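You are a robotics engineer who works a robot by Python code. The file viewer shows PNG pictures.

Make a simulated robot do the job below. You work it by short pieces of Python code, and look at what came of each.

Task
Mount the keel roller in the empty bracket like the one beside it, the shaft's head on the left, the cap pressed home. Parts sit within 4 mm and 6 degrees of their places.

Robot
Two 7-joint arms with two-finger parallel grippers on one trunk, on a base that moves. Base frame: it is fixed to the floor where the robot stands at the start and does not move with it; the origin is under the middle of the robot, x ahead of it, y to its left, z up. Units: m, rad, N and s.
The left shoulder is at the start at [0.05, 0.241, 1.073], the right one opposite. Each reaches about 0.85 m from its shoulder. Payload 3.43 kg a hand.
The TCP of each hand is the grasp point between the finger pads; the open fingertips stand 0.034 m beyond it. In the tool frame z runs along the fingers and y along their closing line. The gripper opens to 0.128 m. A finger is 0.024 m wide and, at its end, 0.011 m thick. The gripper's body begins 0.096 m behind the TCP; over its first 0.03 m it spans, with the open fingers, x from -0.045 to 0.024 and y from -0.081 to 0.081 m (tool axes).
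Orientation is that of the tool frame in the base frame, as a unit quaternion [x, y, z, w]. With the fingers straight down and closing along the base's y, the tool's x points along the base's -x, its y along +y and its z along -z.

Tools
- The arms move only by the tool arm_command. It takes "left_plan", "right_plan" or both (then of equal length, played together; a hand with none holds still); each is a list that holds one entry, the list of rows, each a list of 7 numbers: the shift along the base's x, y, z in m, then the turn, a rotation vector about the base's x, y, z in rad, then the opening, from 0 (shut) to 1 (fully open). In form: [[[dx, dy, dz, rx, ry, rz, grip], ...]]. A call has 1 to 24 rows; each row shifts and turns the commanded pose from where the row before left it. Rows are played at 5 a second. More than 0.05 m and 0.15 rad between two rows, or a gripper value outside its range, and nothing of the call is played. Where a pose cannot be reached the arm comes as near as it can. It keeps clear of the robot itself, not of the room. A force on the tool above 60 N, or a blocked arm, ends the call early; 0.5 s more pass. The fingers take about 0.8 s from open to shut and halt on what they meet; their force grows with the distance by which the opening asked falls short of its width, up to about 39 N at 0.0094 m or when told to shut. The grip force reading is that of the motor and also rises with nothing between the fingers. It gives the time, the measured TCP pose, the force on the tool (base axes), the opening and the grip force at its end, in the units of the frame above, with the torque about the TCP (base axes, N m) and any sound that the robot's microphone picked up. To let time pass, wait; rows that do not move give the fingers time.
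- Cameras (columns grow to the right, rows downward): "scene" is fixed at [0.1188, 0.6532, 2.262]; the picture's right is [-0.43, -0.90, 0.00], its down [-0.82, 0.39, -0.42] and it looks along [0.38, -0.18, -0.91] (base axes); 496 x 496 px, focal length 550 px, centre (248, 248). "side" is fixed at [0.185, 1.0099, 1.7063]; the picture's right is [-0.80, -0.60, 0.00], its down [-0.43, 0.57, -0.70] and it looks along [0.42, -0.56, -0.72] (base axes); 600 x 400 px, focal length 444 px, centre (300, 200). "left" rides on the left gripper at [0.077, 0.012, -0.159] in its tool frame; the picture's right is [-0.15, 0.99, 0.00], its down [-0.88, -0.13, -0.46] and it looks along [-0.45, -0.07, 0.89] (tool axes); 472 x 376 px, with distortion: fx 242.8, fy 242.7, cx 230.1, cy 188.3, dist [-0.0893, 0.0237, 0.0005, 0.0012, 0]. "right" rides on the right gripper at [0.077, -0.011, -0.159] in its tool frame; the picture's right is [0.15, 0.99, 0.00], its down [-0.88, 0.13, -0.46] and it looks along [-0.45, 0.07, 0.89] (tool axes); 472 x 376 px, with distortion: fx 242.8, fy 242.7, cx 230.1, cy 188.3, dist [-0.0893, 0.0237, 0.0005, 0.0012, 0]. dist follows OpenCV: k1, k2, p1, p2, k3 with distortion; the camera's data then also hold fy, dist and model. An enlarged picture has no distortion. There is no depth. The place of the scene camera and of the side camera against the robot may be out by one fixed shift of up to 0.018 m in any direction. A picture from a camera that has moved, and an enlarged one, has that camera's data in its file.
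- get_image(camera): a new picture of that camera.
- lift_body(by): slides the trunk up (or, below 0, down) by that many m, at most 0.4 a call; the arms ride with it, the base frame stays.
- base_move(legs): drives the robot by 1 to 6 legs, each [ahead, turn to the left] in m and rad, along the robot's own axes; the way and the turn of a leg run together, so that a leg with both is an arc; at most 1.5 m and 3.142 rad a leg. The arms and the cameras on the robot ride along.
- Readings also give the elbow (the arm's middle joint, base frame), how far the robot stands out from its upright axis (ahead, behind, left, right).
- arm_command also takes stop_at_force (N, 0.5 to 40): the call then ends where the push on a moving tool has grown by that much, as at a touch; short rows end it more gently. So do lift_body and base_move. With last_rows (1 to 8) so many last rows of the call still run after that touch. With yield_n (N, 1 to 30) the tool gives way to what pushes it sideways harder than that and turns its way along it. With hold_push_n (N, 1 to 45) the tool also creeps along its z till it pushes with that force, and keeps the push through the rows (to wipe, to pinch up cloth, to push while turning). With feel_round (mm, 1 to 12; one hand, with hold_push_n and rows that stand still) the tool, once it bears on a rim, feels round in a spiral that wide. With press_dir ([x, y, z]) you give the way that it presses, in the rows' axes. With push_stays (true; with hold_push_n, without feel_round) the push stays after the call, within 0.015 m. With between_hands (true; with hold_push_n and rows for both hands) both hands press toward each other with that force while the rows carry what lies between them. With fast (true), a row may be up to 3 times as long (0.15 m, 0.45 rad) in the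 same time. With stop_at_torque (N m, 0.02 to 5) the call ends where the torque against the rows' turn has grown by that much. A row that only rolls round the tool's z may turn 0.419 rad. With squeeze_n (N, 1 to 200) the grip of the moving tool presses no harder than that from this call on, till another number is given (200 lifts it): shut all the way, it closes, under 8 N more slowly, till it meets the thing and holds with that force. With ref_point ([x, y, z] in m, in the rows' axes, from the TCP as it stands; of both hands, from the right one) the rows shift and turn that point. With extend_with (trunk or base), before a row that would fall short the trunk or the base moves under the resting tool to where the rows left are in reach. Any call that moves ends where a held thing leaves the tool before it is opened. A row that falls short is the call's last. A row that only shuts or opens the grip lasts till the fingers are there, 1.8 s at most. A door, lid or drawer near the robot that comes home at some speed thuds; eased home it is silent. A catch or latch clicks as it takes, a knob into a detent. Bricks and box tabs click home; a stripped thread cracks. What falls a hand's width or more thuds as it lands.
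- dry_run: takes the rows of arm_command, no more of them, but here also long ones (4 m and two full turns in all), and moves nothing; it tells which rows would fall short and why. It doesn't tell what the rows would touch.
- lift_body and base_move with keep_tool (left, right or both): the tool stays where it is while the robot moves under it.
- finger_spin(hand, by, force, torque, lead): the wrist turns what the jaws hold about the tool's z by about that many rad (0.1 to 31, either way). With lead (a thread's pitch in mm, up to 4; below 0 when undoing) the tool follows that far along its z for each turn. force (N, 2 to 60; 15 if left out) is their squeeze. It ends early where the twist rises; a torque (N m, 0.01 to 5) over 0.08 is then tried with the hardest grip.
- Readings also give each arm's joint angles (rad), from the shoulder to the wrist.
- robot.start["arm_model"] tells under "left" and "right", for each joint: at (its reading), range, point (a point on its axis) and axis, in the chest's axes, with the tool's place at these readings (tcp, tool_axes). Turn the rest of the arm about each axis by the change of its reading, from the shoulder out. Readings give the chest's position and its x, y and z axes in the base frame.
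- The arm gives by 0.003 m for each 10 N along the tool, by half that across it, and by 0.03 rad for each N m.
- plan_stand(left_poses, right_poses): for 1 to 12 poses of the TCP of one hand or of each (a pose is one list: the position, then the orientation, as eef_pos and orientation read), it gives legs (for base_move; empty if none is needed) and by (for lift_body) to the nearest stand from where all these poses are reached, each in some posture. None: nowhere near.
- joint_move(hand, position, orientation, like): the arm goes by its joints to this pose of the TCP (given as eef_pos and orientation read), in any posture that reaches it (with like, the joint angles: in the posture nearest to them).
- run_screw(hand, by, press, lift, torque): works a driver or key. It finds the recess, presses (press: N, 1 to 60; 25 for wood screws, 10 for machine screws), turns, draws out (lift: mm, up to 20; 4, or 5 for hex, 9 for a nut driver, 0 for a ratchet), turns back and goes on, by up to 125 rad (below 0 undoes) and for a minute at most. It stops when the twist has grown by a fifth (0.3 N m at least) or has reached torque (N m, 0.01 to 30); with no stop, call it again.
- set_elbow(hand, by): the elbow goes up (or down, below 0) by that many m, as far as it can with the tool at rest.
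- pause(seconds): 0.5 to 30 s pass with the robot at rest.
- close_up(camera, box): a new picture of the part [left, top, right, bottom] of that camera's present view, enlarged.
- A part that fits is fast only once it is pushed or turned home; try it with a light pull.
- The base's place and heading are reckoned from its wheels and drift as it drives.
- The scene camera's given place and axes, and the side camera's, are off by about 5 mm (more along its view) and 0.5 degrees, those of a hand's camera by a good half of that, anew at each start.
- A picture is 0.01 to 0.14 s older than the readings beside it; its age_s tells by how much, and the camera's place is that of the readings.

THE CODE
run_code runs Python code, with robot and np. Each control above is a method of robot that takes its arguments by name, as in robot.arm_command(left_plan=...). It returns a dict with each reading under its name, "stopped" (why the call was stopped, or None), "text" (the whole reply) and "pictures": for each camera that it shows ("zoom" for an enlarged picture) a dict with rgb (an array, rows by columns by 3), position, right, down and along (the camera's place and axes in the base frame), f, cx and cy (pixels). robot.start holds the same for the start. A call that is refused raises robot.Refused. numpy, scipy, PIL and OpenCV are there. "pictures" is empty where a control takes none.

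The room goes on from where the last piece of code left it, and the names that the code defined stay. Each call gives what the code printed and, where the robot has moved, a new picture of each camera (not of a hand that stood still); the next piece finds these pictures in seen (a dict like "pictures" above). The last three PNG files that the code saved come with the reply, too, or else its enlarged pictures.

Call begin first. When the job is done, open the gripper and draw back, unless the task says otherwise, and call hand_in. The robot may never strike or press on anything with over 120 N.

Request:
begin()

```text
The code runs in /workdir/runs/start0.
time: 0.0
left_eef_pos: [0.4115, 0.4175, 1.1894]
left_orientation: [0.0, 1.0, -0.001, 0.0]
left_wrist_force: [-0.2, 0.1, -0.3]
left_wrist_torque: [-0.02, -0.01, 0.05]
left_width: 0.128
left_grasp_force: 0.1
left_joint angles: [-0.312, 2.429, 0.592, 1.14, 2.302, -1.965, 0.12]
left_elbow: [0.1404, 0.4356, 1.3007]
right_eef_pos: [0.3724, 0.0214, 1.2322]
right_orientation: [0.0, 1.0, 0.0, 0.0]
right_wrist_force: [0.1, 0.1, 0.2]
right_wrist_torque: [-0.01, 0.0, 0.01]
right_width: 0.1279
right_grasp_force: 0.1
right_joint angles: [2.552, -0.073, -1.78, 0.836, 2.515, -2.011, 1.025]
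right_elbow: [0.2229, -0.1986, 1.3273]
trunk travel left (down, up): [-0.245, 0.156]
robot x, y, heading: [-0.0045, -0.0007, -0.003]
stands out: [0.457, 0.28, 0.506, 0.295]
chest position: [0.0003, -0.0012, 1.0743]
chest axes: [[1.0, 0.0, 0.0], [0.0, 1.0, 0.0], [0.0, 0.0, 1.0]]
at 0 s; pictures: scene, right, left, side
```

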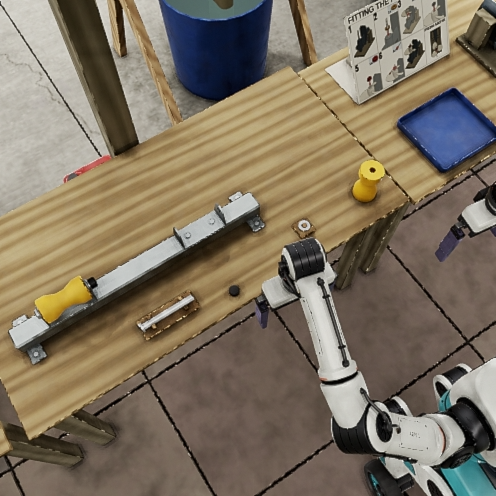

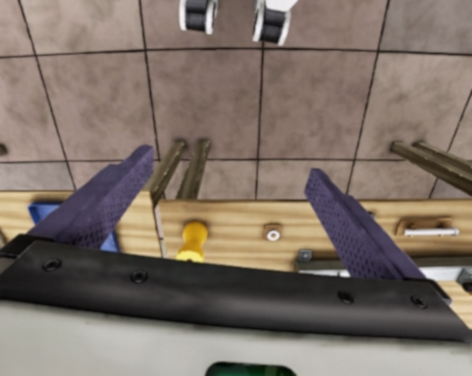

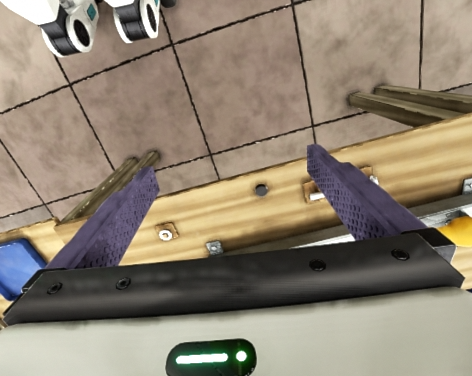

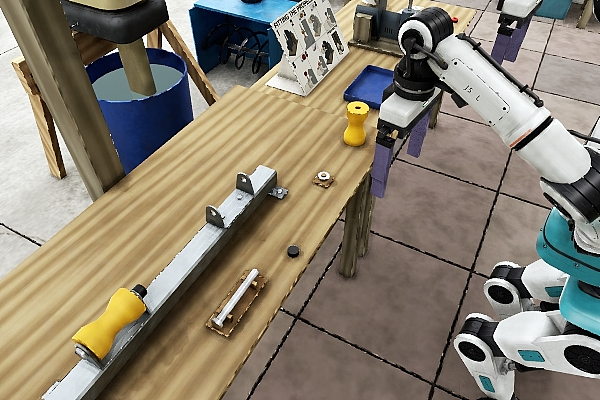

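```python
from PIL import Image
def save(p,name,scale=1):
    im=Image.fromarray(np.asarray(p['rgb'] if isinstance(p,dict) else p).astype(np.uint8))
    if scale!=1: im=im.resize((int(im.width*scale),int(im.height*scale)),Image.LANCZOS)
    im.save(name)
print(robot.start.keys())
print(robot.start['arm_model'])
for k,v in robot.start['pictures'].items(): print(k,{a:b for a,b in v.items() if a!='rgb'})
r=robot.close_up(camera='scene',box=[335,0,465,110]); print(r['text']); save(r['pictures']['zoom'],'a.png')
r=robot.close_up(camera='side',box=[260,0,360,100]); save(r['pictures']['zoom'],'b.png')
r=robot.close_up(camera='side',box=[55,270,165,380]); save(r['pictures']['zoom'],'c.png')
```

```text
dict_keys(['stopped', 'text', 'time', 'left_eef_pos', 'left_orientation', 'left_wrist_force', 'left_wrist_torque', 'left_width', 'left_grasp_force', 'left_joint angles', 'left_elbow', 'right_eef_pos', 'right_orientation', 'right_wrist_force', 'right_wrist_torque', 'right_width', 'right_grasp_force', 'right_joint angles', 'right_elbow', 'trunk travel left (down, up)', 'robot x, y, heading', 'stands out', 'chest position', 'chest axes', 'pictures', 'arm_model'])
{'left': {'at': [-0.31276, 2.42967, 0.59219, 1.13918, 2.30139, -1.96559, 0.1199], 'range': [[-1.15192, 2.96706], [-0.40143, 2.56563], [-2.56563, 2.56563], [0.03491, 2.51327], [-2.86234, 2.86234], [-2.00713, 2.00713], [-3.00197, 3.00197]], 'point': [[0.05, 0.1768, 0.0], [0.05, 0.2412, 0.0], [0.0717, 0.3019, 0.067], [0.1403, 0.4352, 0.2252], [0.2249, 0.44, 0.2744], [0.4119, 0.4174, 0.3529], [0.4119, 0.4174, 0.2979]], 'axis': [[0.0, -1.0, 0.0], [0.9515, 0.0, -0.3078], [-0.233, -0.6533, -0.7204], [0.3643, 0.6282, -0.6875], [-0.9164, 0.1106, -0.3846], [-0.1198, -0.9928, 0.0], [-0.0001, 0.0, 1.0]], 'slides': [False, False, False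, False, False, False, False], 'tcp': [0.4119, 0.4174, 0.1169], 'tool_axes': [[-1.0, 0.0002, -0.0001], [0.0002, 1.0, 0.0], [0.0001, 0.0, -1.0]]}, 'right': {'at': [2.55219, -0.07365, -1.78024, 0.83601, 2.51415, -2.0101, 1.02451], 'range': [[-1.15192, 2.96706], [-0.40143, 2.56563], [-2.56563, 2.56563], [0.03491, 2.51327], [-2.86234, 2.86234], [-2.00713, 2.00713], [-3.00197, 3.00197]], 'point': [[0.05, -0.1767, 0.0], [0.05, -0.2411, 0.0], [0.1016, -0.2343, 0.0771], [0.2245, -0.1988, 0.2535], [0.2761, -0.1366, 0.309], [0.372, 0.0212, 0.3958], [0.372, 0.0212, 0.3408]], 'axis': [[0.0, -1.0, 0.0], [0.8312, 0.0, -0.5559], [0.5544, 0.0737, 0.829], [-0.8216, 0.2073, 0.5311], [0.4701, 0.7732, 0.4256], [0.8544, -0.5196, 0.0002], [0.0003, 0.0002, -1.0]], 'slides': [False, False, False, False, False, False, False], 'tcp': [0.3721, 0.0212, 0.1598], 'tool_axes': [[-1.0, 0.0002, -0.0003], [0.0002, 1.0, 0.0002], [0.0003, 0.0002, -1.0]]}}
scene {'position': array([0.1188, 0.6532, 2.262 ]), 'right': array([-0.4269, -0.9043,  0.    ]), 'down': array([-0.8216,  0.3879, -0.4178]), 'along': array([ 0.3778, -0.1783, -0.9086]), 'f': 550.2, 'cx': 248.0, 'cy': 248.0, 'age_s': 0.09}
right {'position': array([0.2951, 0.0088, 1.3923]), 'right': array([-1.457e-01,  9.893e-01,  2.000e-04]), 'down': array([0.8813, 0.1297, 0.4545]), 'along': array([ 0.4496,  0.0664, -0.8908]), 'f': 242.8, 'cx': 230.1, 'cy': 188.3, 'fy': 242.7, 'dist': array([-0.0893,  0.0237,  0.0005,  0.0012,  0.    ]), 'model': 'radial', 'age_s': 0.077}
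left {'position': array([0.3355, 0.428 , 1.35  ]), 'right': array([ 1.464e-01,  9.892e-01, -5.000e-04]), 'down': array([ 0.8811, -0.1302,  0.4548]), 'along': array([ 0.4498, -0.067 , -0.8906]), 'f': 242.8, 'cx': 230.1, 'cy': 188.3, 'fy': 242.7, 'dist': array([-0.0893,  0.0237,  0.0005,  0.0012,  0.    ]), 'model': 'radial', 'age_s': 0.079}
side {'position': array([0.185 , 1.0099, 1.7063]), 'right': array([-0.7994, -0.6008,  0.    ]), 'down': array([-0.4311,  0.5736, -0.6965]), 'along': array([ 0.4185, -0.5568, -0.7176]), 'f': 443.9, 'cx': 300.0, 'cy': 200.0, 'age_s': 0.073}
3.82 times; it has an f, cx and cy of its own
at 0 s; pictures: a.png, b.png, c.png
```

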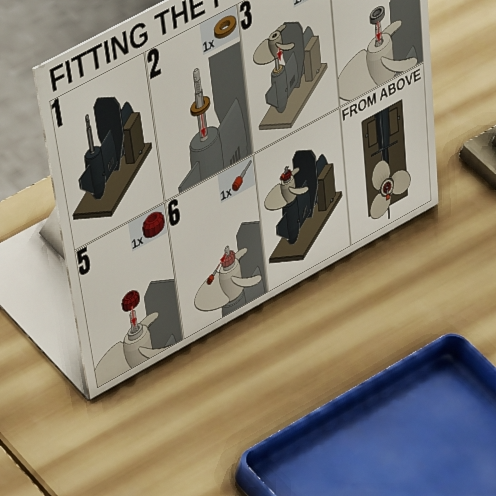

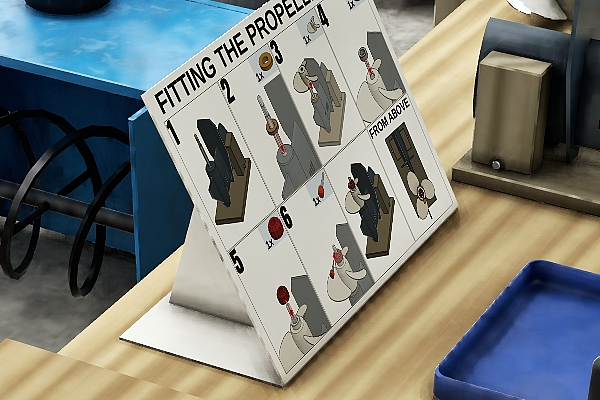

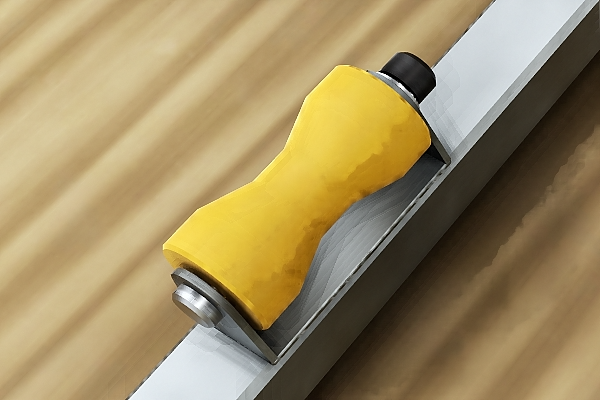

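```python
Z={}
def zoom(cam,box,name):
    r=robot.close_up(camera=cam,box=[int(b) for b in box]); p=r['pictures']['zoom']; save(p,name); Z[name]=p; return p
zoom('side',[190,155,295,235],'a.png')
zoom('side',[190,255,295,340],'b.png')
zoom('side',[280,90,400,200],'c.png')
```

```text
at 0 s; pictures: a.png, b.png, c.png
```

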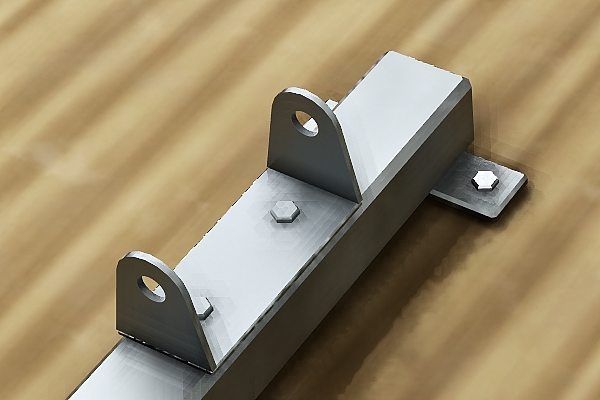

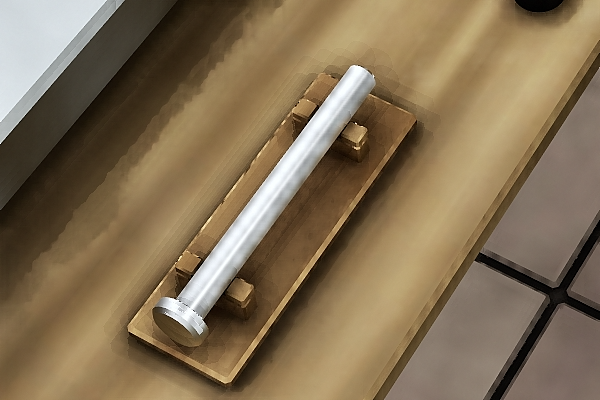

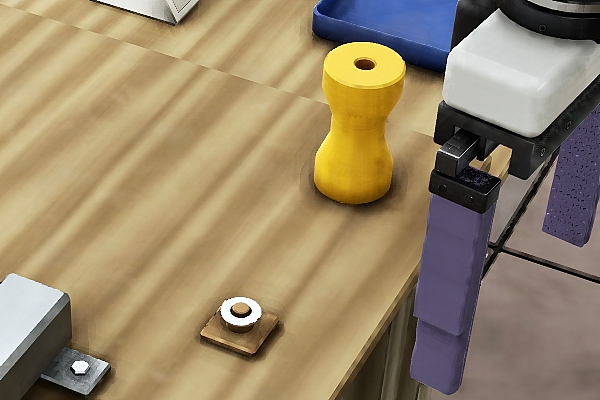

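```python
zoom('scene',[165,175,275,285],'d.png')
zoom('scene',[10,255,120,365],'e.png')
zoom('scene',[280,145,390,255],'f.png')
```

```text
at 0 s; pictures: d.png, e.png, f.png
```

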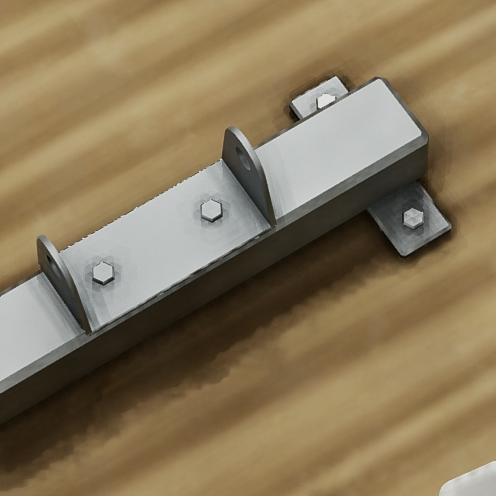

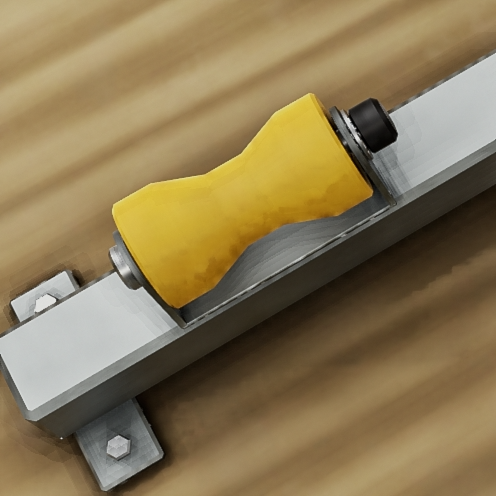

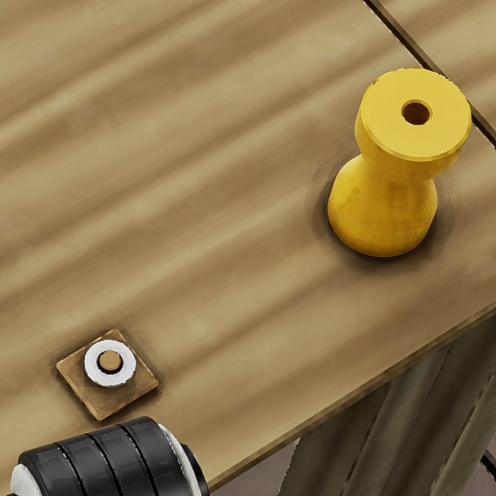

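```python
def ray(p,u,v):
    x=(u-p['cx'])/p['f']; y=(v-p['cy'])/p.get('fy',p['f'])
    if p.get('dist') is not None and np.any(p['dist']):
        import cv2
        K=np.array([[p['f'],0,p['cx']],[0,p.get('fy',p['f']),p['cy']],[0,0,1]])
        x,y=cv2.undistortPoints(np.array([[[u,v]]],float),K,np.array(p['dist']))[0,0]
    d=np.array(p['along'])+x*np.array(p['right'])+y*np.array(p['down'])
    return np.array(p['position']),d/np.linalg.norm(d)
def tri(*obs):
    A=np.zeros((3,3));b=np.zeros(3);R=[]
    for p,u,v in obs:
        o,d=ray(p,u,v);M=np.eye(3)-np.outer(d,d);A+=M;b+=M@o;R.append((o,M))
    X=np.linalg.solve(A,b)
    return X,[round(float(np.linalg.norm(M@(X-o))),4) for o,M in R]
def onplane(p,u,v,z=None,axis=2):
    o,d=ray(p,u,v);return o+d*(z-o[axis])/d[axis]
def proj(p,X):
    d=np.array(X)-p['position'];x=d@p['right']/(d@p['along']);y=d@p['down']/(d@p['along'])
    if p.get('dist') is not None:
        k1,k2,p1,p2,k3=p['dist'];r2=x*x+y*y;s=1+k1*r2+k2*r2*r2+k3*r2**3
        x,y=x*s+2*p1*x*y+p2*(r2+2*x*x),y*s+p1*(r2+2*y*y)+2*p2*x*y
    return np.array([p['cx']+p['f']*x,p['cy']+p.get('fy',p['f'])*y])
np.set_printoptions(precision=4,suppress=True,linewidth=150)
a,b,c,d,e,f=[Z[k+'.png'] for k in 'abcdef']
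print({k:v for k,v in a.items() if k!='rgb'})
print('holeR',tri((a,305,123),(d,244,160)))
print('holeL',tri((a,151,289),(d,55,268)))
print('boltR',tri((a,285,209),(d,211,209)))
print('bolt foot',tri((a,485,179),(d,413,217)))
print('corner base R near',tri((a,361,203),(d,274,227)))
print('corner base L near',tri((a,214,372),(d,89,334)))
print('roller top',tri((c,364,64),(f,416,112)))
print('washer',tri((c,241,309),(f,110,360)))
S=robot.start['pictures']
print('cap',tri((S['side'],293,249),(S['scene'],234,290)))
print('shaft tip',tri((S['side'],255,271),(S['scene'],193,297)))
print('shaft head',tri((S['side'],217,323),(S['scene'],141,327)))
zoom('side',[270,225,320,275],'g.png')
zoom('side',[295,155,350,200],'h.png')
zoom('scene',[130,255,250,350],'i.png')
```

```text
{'position': array([0.185 , 1.0099, 1.7063]), 'right': array([-0.7994, -0.6008,  0.    ]), 'down': array([-0.4311,  0.5736, -0.6965]), 'along': array([ 0.4185, -0.5568, -0.7176]), 'f': 2219.5, 'cx': 587.5, 'cy': 225.0, 'age_s': 0.073}
holeR (array([0.8281, 0.4079, 0.8916]), [0.0011, 0.0011])
holeL (array([0.809 , 0.5436, 0.8909]), [0.0012, 0.0012])
boltR (array([0.8258, 0.4336, 0.8487]), [0.002, 0.002])
bolt foot (array([0.7921, 0.3054, 0.7903]), [0.002, 0.002])
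corner base R near (array([0.7995, 0.4016, 0.8434]), [0.0019, 0.0019])
corner base L near (array([0.7808, 0.5376, 0.842 ]), [0.0021, 0.0021])
roller top (array([ 0.7535, -0.0467,  0.9042]), [0.0017, 0.0017])
washer (array([0.7202, 0.1822, 0.8027]), [0.0022, 0.0022])
cap (array([0.6243, 0.4574, 0.7992]), [0.0014, 0.0014])
shaft tip (array([0.6532, 0.5709, 0.8057]), [0.0004, 0.0004])
shaft head (array([0.6272, 0.7315, 0.8159]), [0.0035, 0.0035])
at 0 s; pictures: g.png, h.png, i.png
```

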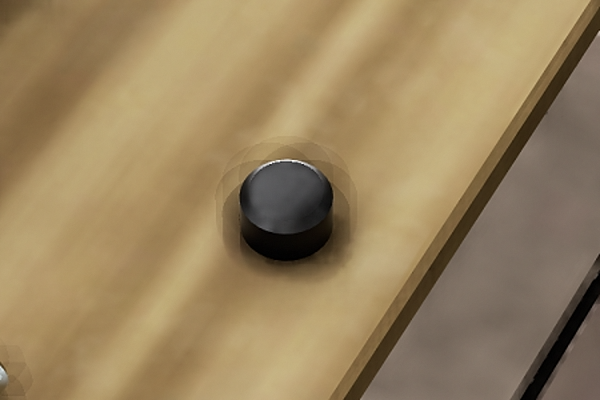

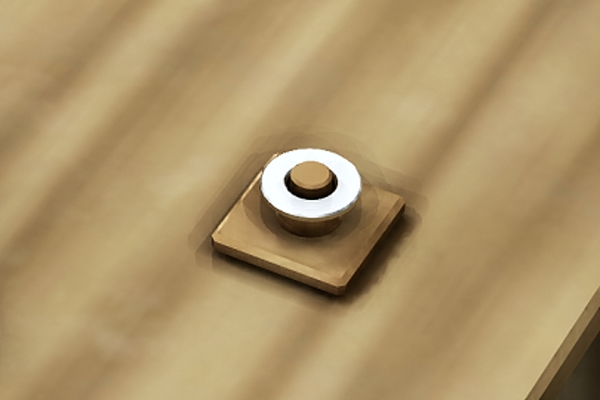

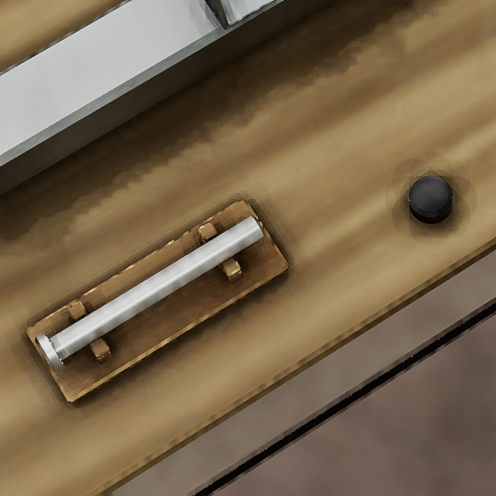

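```python
for uv in [(28,438),(200,332),(408,201),(293,68),(0,217)]:
    print('table',uv,onplane(S['scene'],*uv,z=0.782))
for uv in [(110,440),(78,460),(343,285),(368,270)]:
    print('legfoot',uv,onplane(S['scene'],*uv,z=0.0))
print('knee L',tri((S['side'],472,348),(S['left'],140,22),(S['right'],272,28)))
print('knee R',tri((S['side'],500,290),(S['left'],70,36),(S['right'],197,20)))
print('mounted',tri((Z['c.png'],0,0),(Z['e.png'],0,0)) if 0 else '')
zoom('side',[400,180,600,400],'g.png')
zoom('scene',[330,330,496,496],'h.png')
```

```text
table (28, 438) [0.491  1.0991 0.782 ]
table (200, 332) [0.5596 0.592  0.782 ]
table (408, 201) [ 0.6679 -0.1512  0.782 ]
table (293, 68) [ 1.2916 -0.0738  0.782 ]
table (0, 217) [1.1497 1.0001 0.782 ]
legfoot (110, 440) [0.5439 1.0477 0.    ]
legfoot (78, 460) [0.5272 1.1831 0.    ]
legfoot (343, 285) [ 0.7197 -0.0914  0.    ]
legfoot (368, 270) [ 0.7344 -0.2269  0.    ]
knee L (array([0.1343, 0.1396, 0.3376]), [0.0068, 0.0107, 0.0045])
knee R (array([ 0.1377, -0.1405,  0.3289]), [0.0075, 0.0148, 0.0108])
mounted
at 0 s; pictures: g.png, h.png
```

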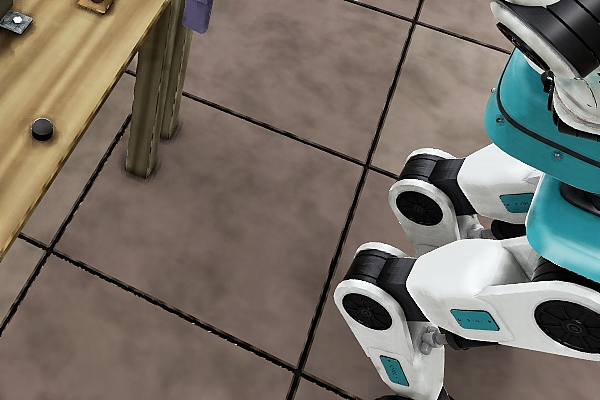

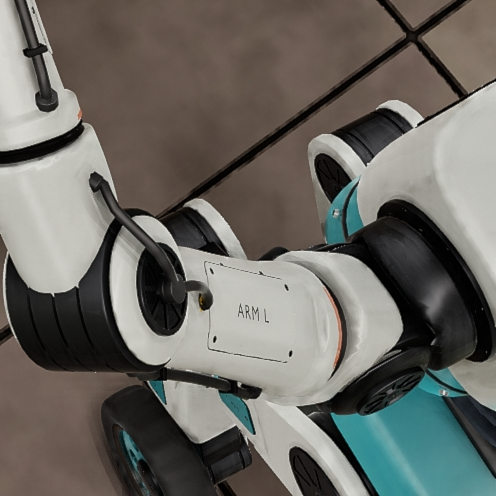

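```python
th=0.140
goal=np.array([0.8185,0.4757])-0.545*np.array([np.cos(th),np.sin(th)])
dv=goal-np.array([-0.0045,-0.0007]); a1=np.arctan2(dv[1],dv[0])
r=robot.base_move(legs=[[0,float(a1+0.003)],[float(np.linalg.norm(dv)),0],[0,float(th-a1)]])
print(goal,r['text'])
```

```text
[0.2788 0.3996] time: 7.5
left_eef_pos: [0.6408, 0.8676, 1.191]
left_orientation: [-0.067, 0.998, 0.0, 0.0]
left_wrist_force: [-0.1, 0.6, 0.2]
left_wrist_torque: [0.0, -0.04, 0.03]
left_width: 0.128
left_grasp_force: 0.0
left_joint angles: [-0.312, 2.429, 0.592, 1.138, 2.3, -1.967, 0.119]
left_elbow: [0.3674, 0.8504, 1.2974]
right_eef_pos: [0.6547, 0.4698, 1.2326]
right_orientation: [-0.066, 0.998, 0.0, -0.001]
right_wrist_force: [0.0, 0.7, 0.5]
right_wrist_torque: [-0.01, 0.04, 0.0]
right_width: 0.1279
right_grasp_force: 0.2
right_joint angles: [2.552, -0.073, -1.778, 0.838, 2.513, -2.011, 1.026]
right_elbow: [0.5361, 0.2314, 1.3269]
trunk travel left (down, up): [-0.245, 0.156]
robot x, y, heading: [0.2846, 0.4003, 0.133]
stands out: [0.457, 0.28, 0.507, 0.295]
chest position: [0.2885, 0.4002, 1.0739]
chest axes: [[0.9912, 0.1321, 0.0001], [-0.1321, 0.9912, -0.0003], [-0.0002, 0.0003, 1.0]]
at 8 s; pictures: scene, right, left, side
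```

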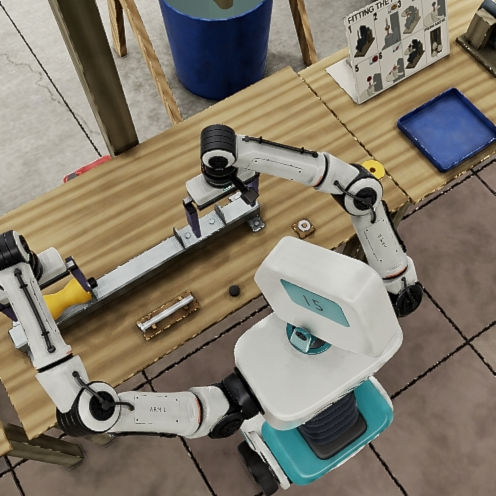

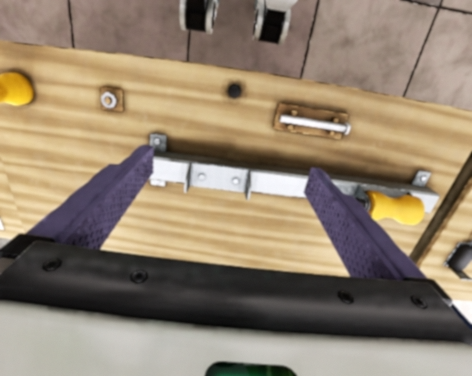

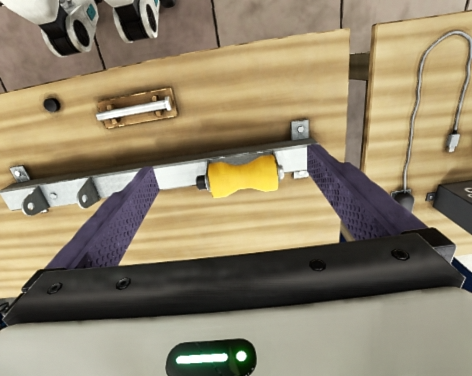

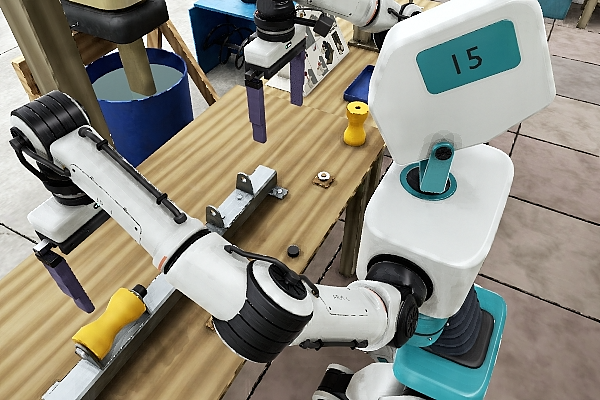

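```python
from scipy.spatial.transform import Rotation as Rot
from scipy.optimize import least_squares
ST={'r':r}
def upd(r): ST['r']=r; return r
def pose(h,r=None):
    r=r or ST['r']; return np.array(r[h+'_eef_pos']),Rot.from_quat(r[h+'_orientation']).as_matrix()
WR=Rot.from_euler('z',0.140).as_matrix(); WO=np.array([0.8185,0.4757,0.0])
def w2b(p): return WO+WR@np.array(p,float)
def b2w(p): return WR.T@(np.array(p,float)-WO)
def ori(z,x):
    z=np.array(z,float);z/=np.linalg.norm(z);x=np.array(x,float);x-=z*(x@z);x/=np.linalg.norm(x)
    return np.column_stack([x,np.cross(z,x),z])
def wpose(h,r=None):
    p,R=pose(h,r);return b2w(p),WR.T@R
AM=robot.start['arm_model']
def fk(h,q):
    m=AM[h];Rm=np.eye(3);t=np.zeros(3);pts=[]
    for i in range(7):
        ax=np.array(m['axis'][i]);ax=ax/np.linalg.norm(ax);pt=np.array(m['point'][i])
        pts.append(Rm@pt+t)
        Ri=Rot.from_rotvec(ax*(q[i]-m['at'][i])).as_matrix()
        t=t+Rm@(pt-Ri@pt);Rm=Rm@Ri
    return Rm@np.array(m['tcp'])+t,Rm@np.array(m['tool_axes']).T,np.array(pts)
def chest(dz=0):
    r=ST['r'];return np.array(r['chest position'])+[0,0,dz],np.array(r['chest axes']).T
def fkw(h,q,dz=0):
    c,C=chest(dz);p,R,pts=fk(h,q)
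    return b2w(c+C@p),WR.T@C@R,np.array([b2w(c+C@x) for x in pts])
def ik(h,p,R,q0,dz=0,wq=0.002):
    rg=np.array(AM[h]['range']);mid=rg.mean(1);half=(rg[:,1]-rg[:,0])/2
    def f(q):
        pp,RR,_=fkw(h,q,dz)
        return np.r_[pp-p,0.3*Rot.from_matrix(RR@R.T).as_rotvec(),wq*((q-mid)/half)**3]
    s=least_squares(f,np.clip(q0,rg[:,0]+1e-3,rg[:,1]-1e-3),bounds=(rg[:,0],rg[:,1]))
    return s.x,np.linalg.norm(s.fun[:6]),np.min(np.minimum(s.x-rg[:,0],rg[:,1]-s.x))
def iks(h,p,R,n=12,dz=0):
    rg=np.array(AM[h]['range']);rs=np.random.RandomState(0);out=[]
    for i in range(n):
        q,e,m=ik(h,np.array(p),R,rs.uniform(rg[:,0],rg[:,1]) if i else np.array(ST['r'][h+'_joint angles']),dz)
        if e<0.002 and not any(np.abs(q-o[0]).max()<0.3 for o in out): out.append((q,m,fkw(h,q,dz)[2][3]))
    return out
for h in ['left','right']: print(fkw(h,r[h+'_joint angles'])[0],wpose(h)[0])
for n,X in dict(roller=[0.7535,-0.0467,0.9042],washer=[0.7202,0.1822,0.8027],cap=[0.6243,0.4574,0.7992],tip=[0.6532,0.5709,0.8057],head=[0.6272,0.7315,0.8159],chest=r['chest position']).items(): print(n,b2w(X))
s,c_=np.sin,np.cos;D=np.radians
tests={'Rpick':('right',[-0.137,-0.508,0.843],ori([1,0,0],[0,0,1])),
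'Rpick-30':('right',[-0.137,-0.508,0.843],ori([c_(D(30)),-s(D(30)),0],[0,0,1])),
'Rhold45 camR':('right',[0,0,0.891],ori([1,0,-1],[0,-1,0])),
'Rhold45 camL':('right',[0,0,0.891],ori([1,0,-1],[0,1,0])),
'Rwash':('right',[-0.138,-0.277,0.83],ori([0,0,-1],[0,1,0])),
'Rwashput':('right',[0,-0.1,0.891],ori([0,1,0],[0,0,1])),
'Lshaft':('left',[-0.155,0.23,0.82],ori([0,-.5,-.866],[0,-1,0])),
'Lins':('left',[0,0.1,0.9],ori([0,-.5,-.866],[0,-1,0])),
'Lins2':('left',[0,0.1,0.9],ori([0,-.5,-.866],[0,1,0])),
'Lback':('left',[0,0.11,0.9],ori([0,-.94,-.34],[0,0,1]))}
for k,(h,p,R) in tests.items():
    print(k)
    for q,m,e in iks(h,p,R,8): print('   ',q.round(2),round(m,2),e.round(2))
```

```text
[-0.1207  0.4142  1.191 ] [-0.1213  0.4129  1.191 ]
[-0.1636  0.0175  1.2337] [-0.163   0.017   1.2326]
roller [-0.1373 -0.5082  0.9042]
washer [-0.1383 -0.2769  0.8027]
cap [-0.1949  0.009   0.7992]
tip [-0.1504  0.1173  0.8057]
head [-0.1537  0.28    0.8159]
chest [-0.5353 -0.0008  1.0739]
Rpick
    [ 2.35  2.57 -2.51  1.97  2.73 -0.27  1.22] 0.0 [-0.66 -0.42  0.88]
    [-0.43  0.2   0.84  1.97 -1.38  0.69 -1.22] 0.54 [-0.6  -0.32  0.8 ]
    [ 0.3   1.76 -1.43  1.97  1.69  1.15  2.91] 0.09 [-0.5  -0.55  1.11]
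    [ 0.13  1.77 -1.29  1.97 -1.44 -1.18 -0.22] 0.54 [-0.49 -0.55  1.12]
Rpick-30
    [ 0.07  1.57 -1.07  2.21 -0.83 -1.49 -0.83] 0.31 [-0.48 -0.55  1.06]
    [-0.27 -0.21  0.73  2.21 -2.43  0.37 -0.65] 0.19 [-0.55 -0.19  0.78]
    [-0.66  0.47  0.33  2.21  2.21  0.55  1.48] 0.31 [-0.64 -0.39  0.85]
    [ 1.33 -0.29  2.34  2.21  0.7  -1.67  1.11] 0.11 [-0.2  -0.17  0.99]
    [-0.63  0.39  0.36  2.21 -0.88 -0.49 -1.75] 0.31 [-0.64 -0.37  0.83]
Rhold45 camR
    [ 1.71  0.23 -1.77  1.84  0.87 -1.44  0.15] 0.57 [-0.18 -0.29  1.11]
    [ 1.33  0.23 -1.38  1.84 -2.56  1.7   3.  ] 0.0 [-0.19 -0.3   1.  ]
    [ 0.55 -0.33 -0.59  1.84  2.74  1.8   2.01] 0.08 [-0.32 -0.13  0.84]
    [ 2.04  0.1  -2.1   1.84 -2.07  1.15 -2.79] 0.21 [-0.21 -0.26  1.2 ]
Rhold45 camL
    [ 0.78 -0.07 -0.81  1.84 -0.05 -1.88  2.37] 0.13 [-0.26 -0.21  0.86]
    [ 1.84  0.19 -1.9   1.84 -2.19  1.34  0.23] 0.59 [-0.19 -0.29  1.15]
    [ 1.99  0.13 -2.05  1.84  1.05 -1.2  -2.82] 0.18 [-0.2  -0.27  1.19]
Rwash
    [ 1.62  1.09 -1.66  2.05  1.57 -1.52  2.52] 0.46 [-0.33 -0.51  1.08]
    [-0.82  2.29  0.6   2.05 -1.28  1.06 -0.69] 0.27 [-0.32 -0.47  1.21]
    [ 1.65  1.09 -1.7   2.05 -1.56  1.51 -0.62] 0.46 [-0.33 -0.51  1.09]
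Rwashput
    [ 0.66  0.41 -0.33  1.18  2.08 -1.45  1.74] 0.56 [-0.3  -0.36  0.86]
    [ 0.88  0.67 -0.95  1.18 -0.51  1.22 -1.64] 0.79 [-0.29 -0.42  0.92]
Lshaft
    [-0.78  2.05  0.43  2.06  2.26 -0.78  1.96] 0.37 [-0.36  0.51  1.17]
    [ 1.12  1.31 -1.23  2.06 -1.31  1.2  -0.92] 0.46 [-0.39  0.53  1.04]
    [ 1.09  1.31 -1.19  2.06  1.83 -1.21  2.22] 0.46 [-0.39  0.53  1.03]
    [ 2.26 -0.25  2.56  2.06 -1.85 -1.17  0.24] 0.0 [-0.24  0.17  1.25]
Lins
    [-1.15  2.56  1.    1.44  2.43 -1.01  2.09] 0.0 [-0.23  0.39  1.17]
    [ 1.59  0.67 -1.51  1.44 -1.18  1.28 -0.83] 0.72 [-0.23  0.41  1.08]
    [ 1.53  0.66 -1.41  1.44  1.9  -1.33  2.33] 0.67 [-0.23  0.41  1.07]
Lins2
    [-1.15  2.56  1.    1.44  2.43 -1.01 -1.05] 0.0 [-0.23  0.39  1.17]
    [ 1.67  0.67 -1.63  1.44 -1.1   1.22  2.28] 0.72 [-0.23  0.41  1.1 ]
    [ 1.48  0.65 -1.33  1.44  1.84 -1.38 -0.8 ] 0.63 [-0.22  0.41  1.05]
Lback
    [ 1.11  0.81 -1.13  1.35 -0.72  1.14 -1.38] 0.87 [-0.28  0.45  0.98]
    [ 0.83  0.64 -0.6   1.35  2.02 -1.36  1.94] 0.65 [-0.28  0.41  0.91]
    [ 1.93 -0.18  2.56  1.35 -1.45 -1.81  0.64] 0.01 [-0.19  0.19  1.17]
at 8 s; pictures: none, as the robot has not moved
```

```python
def look(cam,Xw,half,name,show=True):
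    """enlarged picture around a work-frame point; half = half width in px of the plain picture"""
    if cam in('left','right'):
        p,R=pose(cam); sg=1 if cam=='left' else -1
        base=dict(CAMT[cam]); P=dict(position=p+R@base['position'],right=R@base['right'],down=R@base['down'],along=R@base['along'],f=242.8,fy=242.7,cx=230.1,cy=188.3,dist=np.array([-0.0893,0.0237,0.0005,0.0012,0]))
        W,H=472,376
    else:
        P=S[cam];H,W=P['rgb'].shape[:2]
    u,v=proj(P,w2b(Xw));hv=half*H/W
    u=np.clip(u,half,W-half);v=np.clip(v,hv,H-hv)
    r=robot.close_up(camera=cam,box=[int(round(u-half)),int(round(v-hv)),int(round(u+half)),int(round(v+hv))])
    z=r['pictures']['zoom'];z['cam']=cam
    if cam in('left','right'): z['tcp']=pose(cam)
    z['lp']=pose('left');z['rp']=pose('right')
    Z[name]=z
    if show: save(z,name+'.png',2 if z['rgb'].shape[1]<520 else 1.5)
    return z
CAMT={}
for h in['left','right']:
    p,R=pose(h);P=seen[h]
    CAMT[h]=dict(position=R.T@(P['position']-p),right=R.T@P['right'],down=R.T@P['down'],along=R.T@P['along'])
    print(CAMT[h])
z=look('right',[0,-0.03,0.85],60,'r0');print({k:v for k,v in z.items() if k!='rgb'},z['rgb'].shape)
z=look('left',[0,0.46,0.89],55,'l0m')
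z=look('left',[0,0.0,0.87],55,'l0')
```

```text
{'position': array([ 0.0762,  0.0117, -0.1583]), 'right': array([-0.1485,  0.9889,  0.0018]), 'down': array([-0.8804, -0.1314, -0.4556]), 'along': array([-0.4504, -0.0693,  0.8902])}
{'position': array([ 0.0784, -0.0114, -0.1599]), 'right': array([0.1467, 0.9891, 0.0012]), 'down': array([-0.8795,  0.131 , -0.4575]), 'along': array([-0.4527,  0.0661,  0.8892])}
{'position': array([0.5788, 0.4482, 1.3927]), 'right': array([-0.2757,  0.9612, -0.0008]), 'down': array([0.8555, 0.2457, 0.4558]), 'along': array([ 0.4383,  0.125 , -0.8901]), 'f': 934.9, 'cx': 346.9, 'cy': 252.4, 'age_s': 0.089, 'cam': 'right', 'tcp': (array([0.6547, 0.4698, 1.2326]), array([[-0.9913, -0.1317, -0.002 ],
       [-0.1317,  0.9913, -0.0001],
       [ 0.002 ,  0.0001, -1.    ]])), 'lp': (array([0.6408, 0.8676, 1.191 ]), array([[-0.991 , -0.1337,  0.    ],
       [-0.1337,  0.991 ,  0.    ],
       [-0.    ,  0.    , -1.    ]])), 'rp': (array([0.6547, 0.4698, 1.2326]), array([[-0.9913, -0.1317, -0.002 ],
       [-0.1317,  0.9913, -0.0001],
       [ 0.002 ,  0.0001, -1.    ]]))} (376, 472, 3)
at 8 s; pictures: r0.png, l0m.png, l0.png
```

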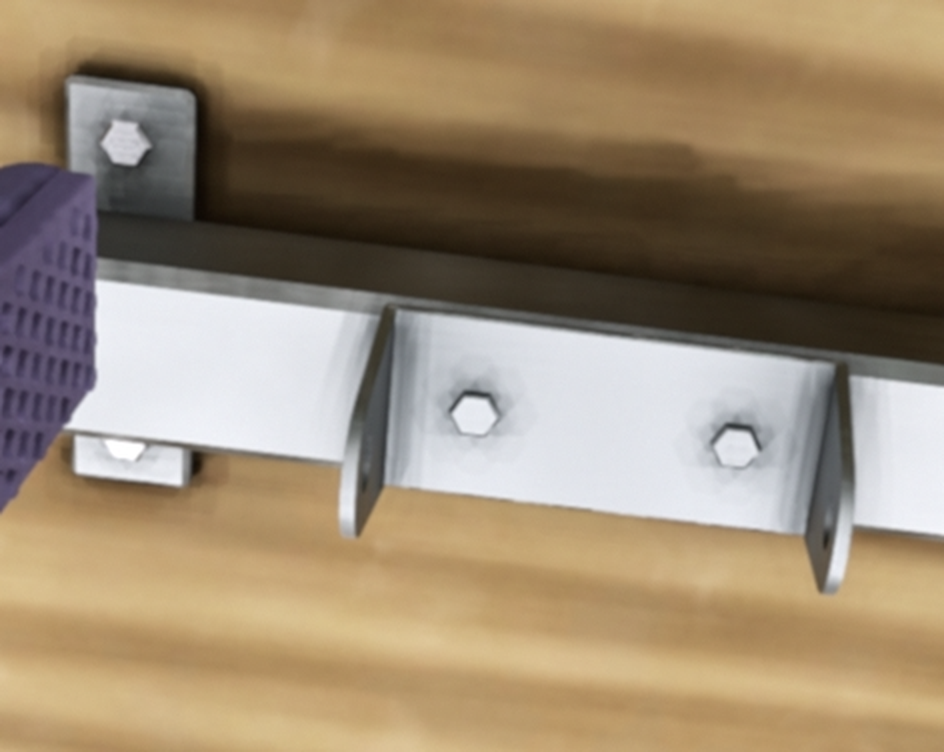

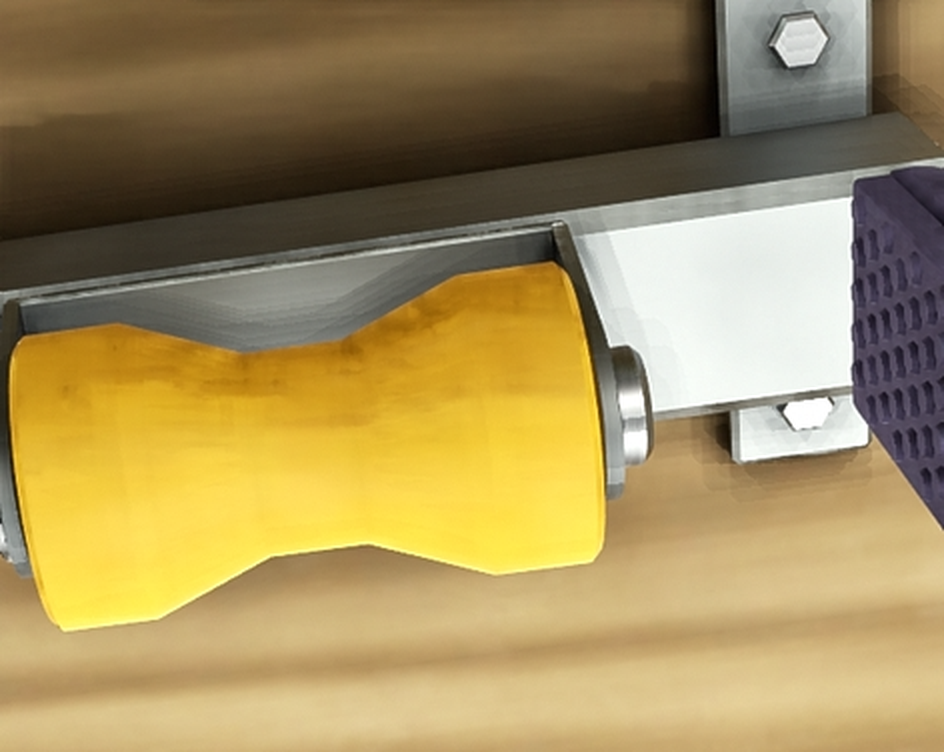

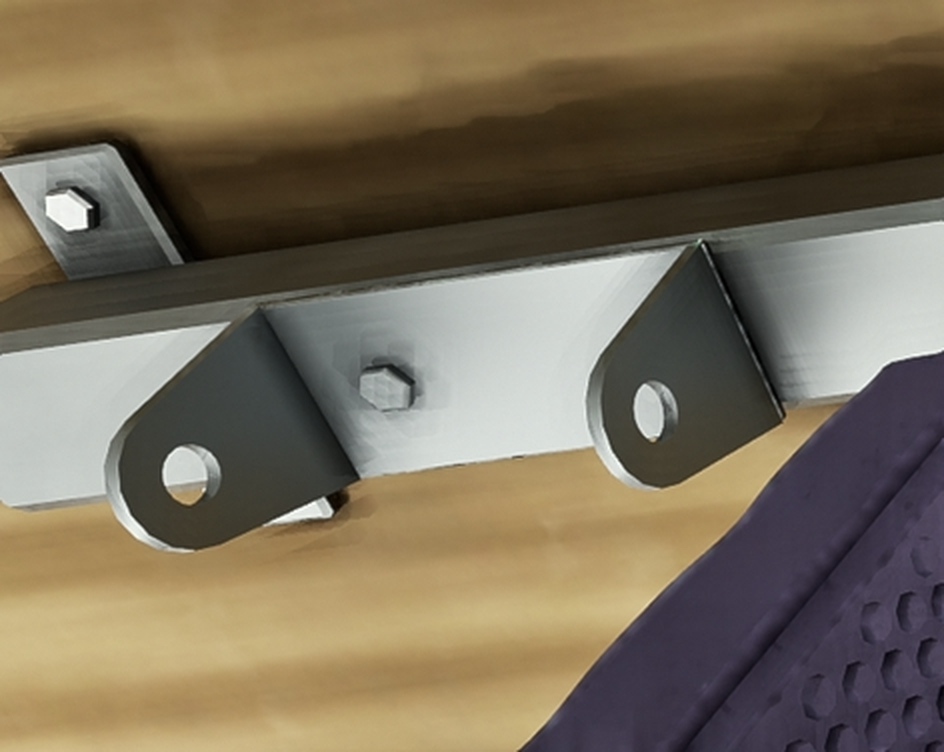

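```python
GR={'left':1.0,'right':1.0}
def short(r,hs=('left','right')):
    for h in hs:
        p,R=wpose(h,r)
        print(h[0].upper(),'p',p,'z',R[:,2].round(3),'x',R[:,0].round(3),'F',(WR.T@np.array(r[h+'_wrist_force'])).round(1),'T',(WR.T@np.array(r[h+'_wrist_torque'])).round(2),'w',r[h+'_width'],'gf',r[h+'_grasp_force'],'q',np.array(r[h+'_joint angles']).round(2))
    if r.get('stopped'): print('STOPPED',r['stopped'])
    extra=[l for l in r['text'].split('\n') if not any(l.startswith(k) for k in('left_','right_','time','trunk','robot x','stands','chest'))]
    if extra: print(extra)
def mkrows(h,p,R,grip=None,step=0.03,rstep=0.1,frm=None):
    p0,R0=frm or wpose(h)
    dp=WR@(np.array(p,float)-p0);rv=WR@Rot.from_matrix(R@R0.T).as_rotvec() if R is not None else np.zeros(3)
    n=max(1,int(np.ceil(max(np.linalg.norm(dp)/step,np.linalg.norm(rv)/rstep))))
    g=GR[h] if grip is None else grip
    return [[*map(float,dp/n),*map(float,rv/n),float(g)] for _ in range(n)]
def play(h,rows,**kw):
    for i in range(0,len(rows),24):
        r=upd(robot.arm_command(**{h+'_plan':[rows[i:i+24]]},**kw))
        GR[h]=rows[min(i+23,len(rows)-1)][6]
        if r['stopped']: print('STOPPED',r['stopped']);break
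    return r
def goto(h,p,R=None,grip=None,step=0.03,rstep=0.1,fix=0,quiet=False,**kw):
    r=play(h,mkrows(h,p,R,grip,step,rstep),**kw)
    for i in range(fix):
        if r['stopped']:break
        r=play(h,mkrows(h,p,R,grip,step,rstep),**kw)
    if not quiet: short(r,[h])
    return r
def rel(h,d,rv=(0,0,0),n=1,grip=None,hold=0,quiet=False,**kw):
    g=GR[h] if grip is None else grip
    rows=[[*map(float,WR@np.array(d,float)/n),*map(float,WR@np.array(rv,float)/n),float(g)] for _ in range(n)]+[[0,0,0,0,0,0,float(g)]]*hold
    r=play(h,rows,**kw)
    if not quiet: short(r,[h])
    return r
def jmove(h,p,R,like=None):
    kw=dict(hand=h,position=[float(x) for x in w2b(p)],orientation=[float(x) for x in Rot.from_matrix(WR@R).as_quat()])
    if like is not None: kw['like']=[float(x) for x in like]
    r=upd(robot.joint_move(**kw));short(r,[h]);return r
def dry(h,p,R):
    print(robot.dry_run(**{h+'_plan':[mkrows(h,p,R,step=10,rstep=10)]})['text'])
Rhold=ori([s(D(20)),0,-c_(D(20))],[0,-1,0])
for q,m,e in iks('right',[0,0,0.891],Rhold,10): print(q.round(2),round(m,2),e.round(2))
print()
for q,m,e in iks('right',[-0.04,0,1.05],Rhold,10): print(q.round(2),round(m,2),e.round(2))
dry('right',[-0.04,0,1.05],Rhold)
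```

```text
[ 1.76  0.18 -1.69  1.49  1.42 -1.41 -0.25] 0.59 [-0.18 -0.28  1.13]
[ 1.75  0.19 -1.68  1.49 -1.72  1.41  2.89] 0.11 [-0.18 -0.28  1.13]

[ 2.13  0.18 -1.66  1.46  1.78 -1.55 -0.31] 0.46 [-0.23 -0.28  1.24]
[ 2.27  0.15 -1.84  1.46 -1.19  1.41  2.79] 0.21 [-0.25 -0.27  1.27]
every row is in reach
at 8 s; pictures: scene, side
```

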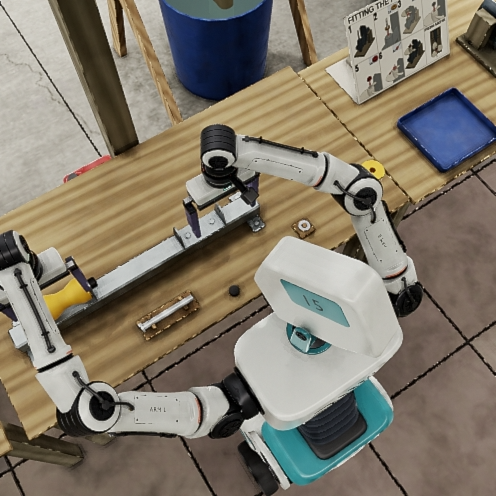

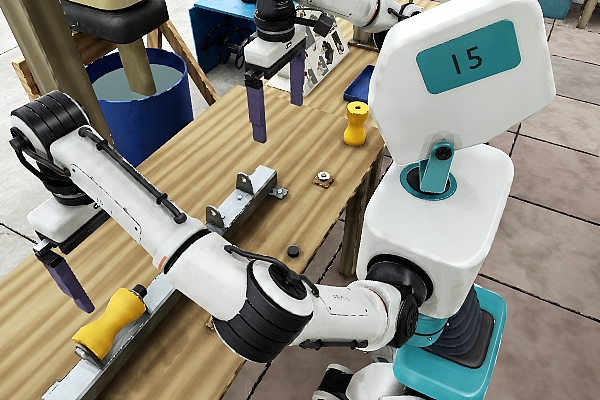

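```python
goto('right',[-0.03,0.0,1.0],Rhold)
z=look('right',[0,-0.03,0.86],110,'r1')
```

```text
R p [-0.0304 -0.0004  1.0003] z [ 0.345  0.002 -0.939] x [-0.    -1.    -0.002] F [-0.1  0.7  0.1] T [-0.03 -0.04 -0.01] w 0.1279 gf 0.1 q [ 2.16  0.17 -1.84  1.51  1.82 -1.36 -0.29]
["right joints allow a turn about the tool's z of: [3.665, -2.618]"]
at 11 s; pictures: scene, right, side, r1.png
```

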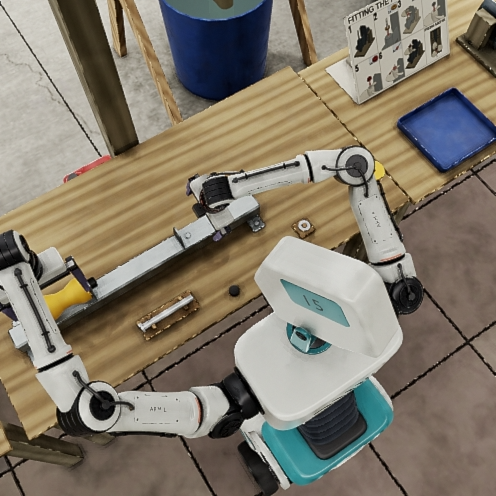

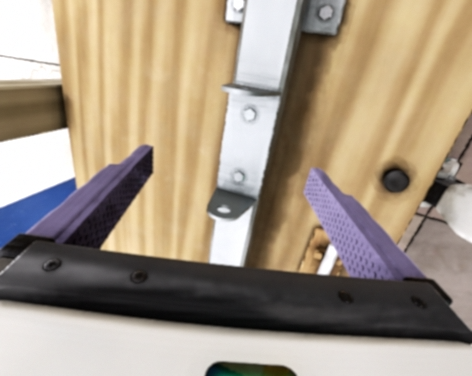

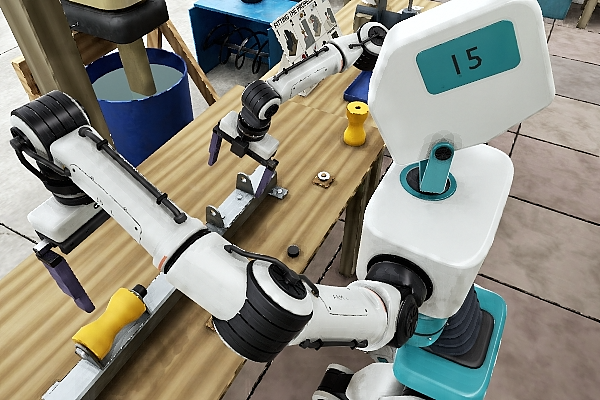

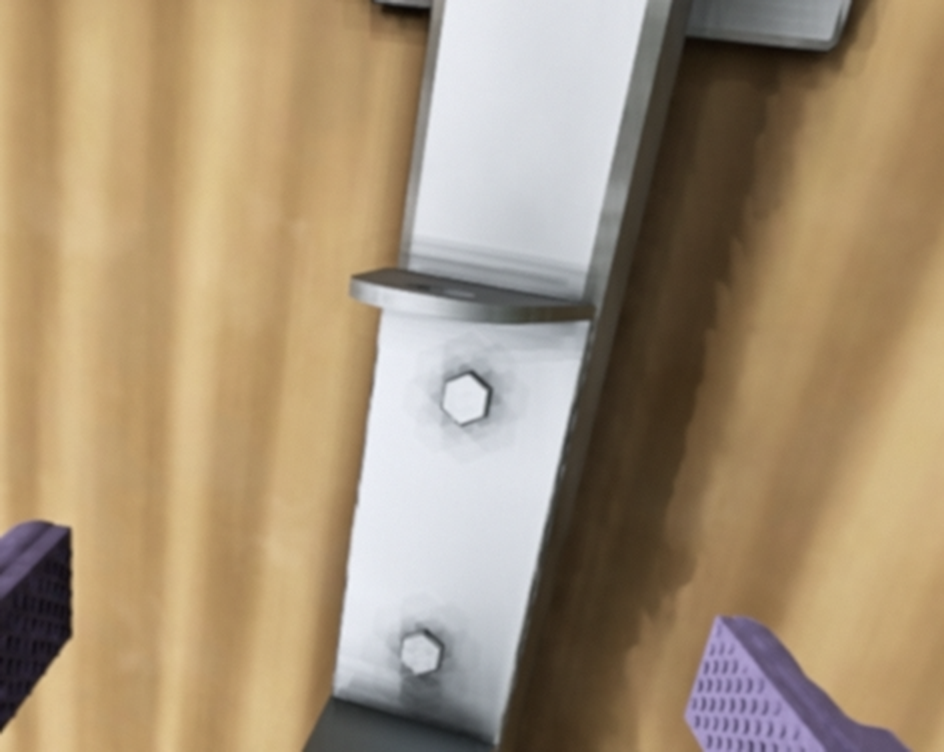

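```python
FE={'bR':np.array([0.0,-0.043,0.849]),'bL':np.array([0.0,0.043,0.849]),'hR':np.array([0,-0.068,0.891]),'hL':np.array([0,0.068,0.891]),'bF':b2w([0.7921,0.3054,0.7903])}
def camP(cam):
    p,R=pose(cam);b=CAMT[cam]
    return dict(position=p+R@b['position'],right=R@b['right'],down=R@b['down'],along=R@b['along'],f=242.8,fy=242.7,cx=230.1,cy=188.3,dist=np.array([-0.0893,0.0237,0.0005,0.0012,0]))
V={}
def survey(cam,tag,keys=None):
    P=camP(cam)
    for k,X in FE.items():
        if keys and k not in keys: continue
        d=w2b(X)-P['position']
        if d@P['along']<0.05: continue
        u,v=proj(P,w2b(X))
        if 8<u<464 and 8<v<255:
            V[(tag,k)]=look(cam,X,39,f'{tag}_{k}',show=False)
def mosaic(keys,name,marks=None,cols=5,sz=300,crop=150):
    import cv2
    rows=(len(keys)+cols-1)//cols;im=np.zeros((rows*sz,cols*sz,3),np.uint8)
    for i,k in enumerate(keys):
        z=V[k];c=proj(z,w2b(FE[k[1]]))
        sc=sz/(2*crop);M=np.array([[sc,0,sz/2-sc*c[0]],[0,sc,sz/2-sc*c[1]]])
        t=cv2.warpAffine(np.ascontiguousarray(z['rgb']).astype(np.uint8),M,(sz,sz),flags=cv2.INTER_CUBIC)
        if marks and k in marks:
            for m in np.atleast_2d(marks[k]): cv2.circle(t,tuple(int(round(x*16)) for x in M@np.r_[m,1]),20,(255,0,0),-1,cv2.LINE_AA,4)
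        cv2.putText(t,f'{k[0]} {k[1]}',(4,14),0,0.5,(0,255,0),1)
        im[(i//cols)*sz:(i//cols+1)*sz,(i%cols)*sz:(i%cols+1)*sz]=t
    Image.fromarray(im).save(name)
survey('right','R1')
goto('right',[-0.02,-0.11,0.97],ori([0.1,0.4,-0.9],[0,-1,0]));robot.pause(seconds=0.6);survey('right','R2')
goto('right',[-0.01,0.0,0.99],ori([0.15,0,-1],[-1,0,0]));upd(robot.pause(seconds=0.6));survey('right','R3')
mosaic(list(V),'m.png')
```

```text
R p [-0.0185 -0.108   0.9704] z [ 0.102  0.405 -0.908] x [ 0.047 -0.914 -0.403] F [-1.7  0.   0.1] T [-0.01  0.   -0.01] w 0.1279 gf 0.0 q [ 1.92  0.67 -1.72  1.57  2.04 -1.25 -0.74]
["right joints allow a turn about the tool's z of: [4.189, -2.269]"]
R p [-0.0103 -0.0019  0.9902] z [ 0.146 -0.    -0.989] x [-0.989  0.002 -0.146] F [-0.  -0.9 -0.1] T [ 0.02 -0.03  0.01] w 0.1279 gf 0.1 q [ 2.14  0.06 -1.96  1.2   2.11 -1.41  1.01]
["right joints allow a turn about the tool's z of: [2.269, -4.014]"]
at 18 s; pictures: scene, right, side, m.png
```

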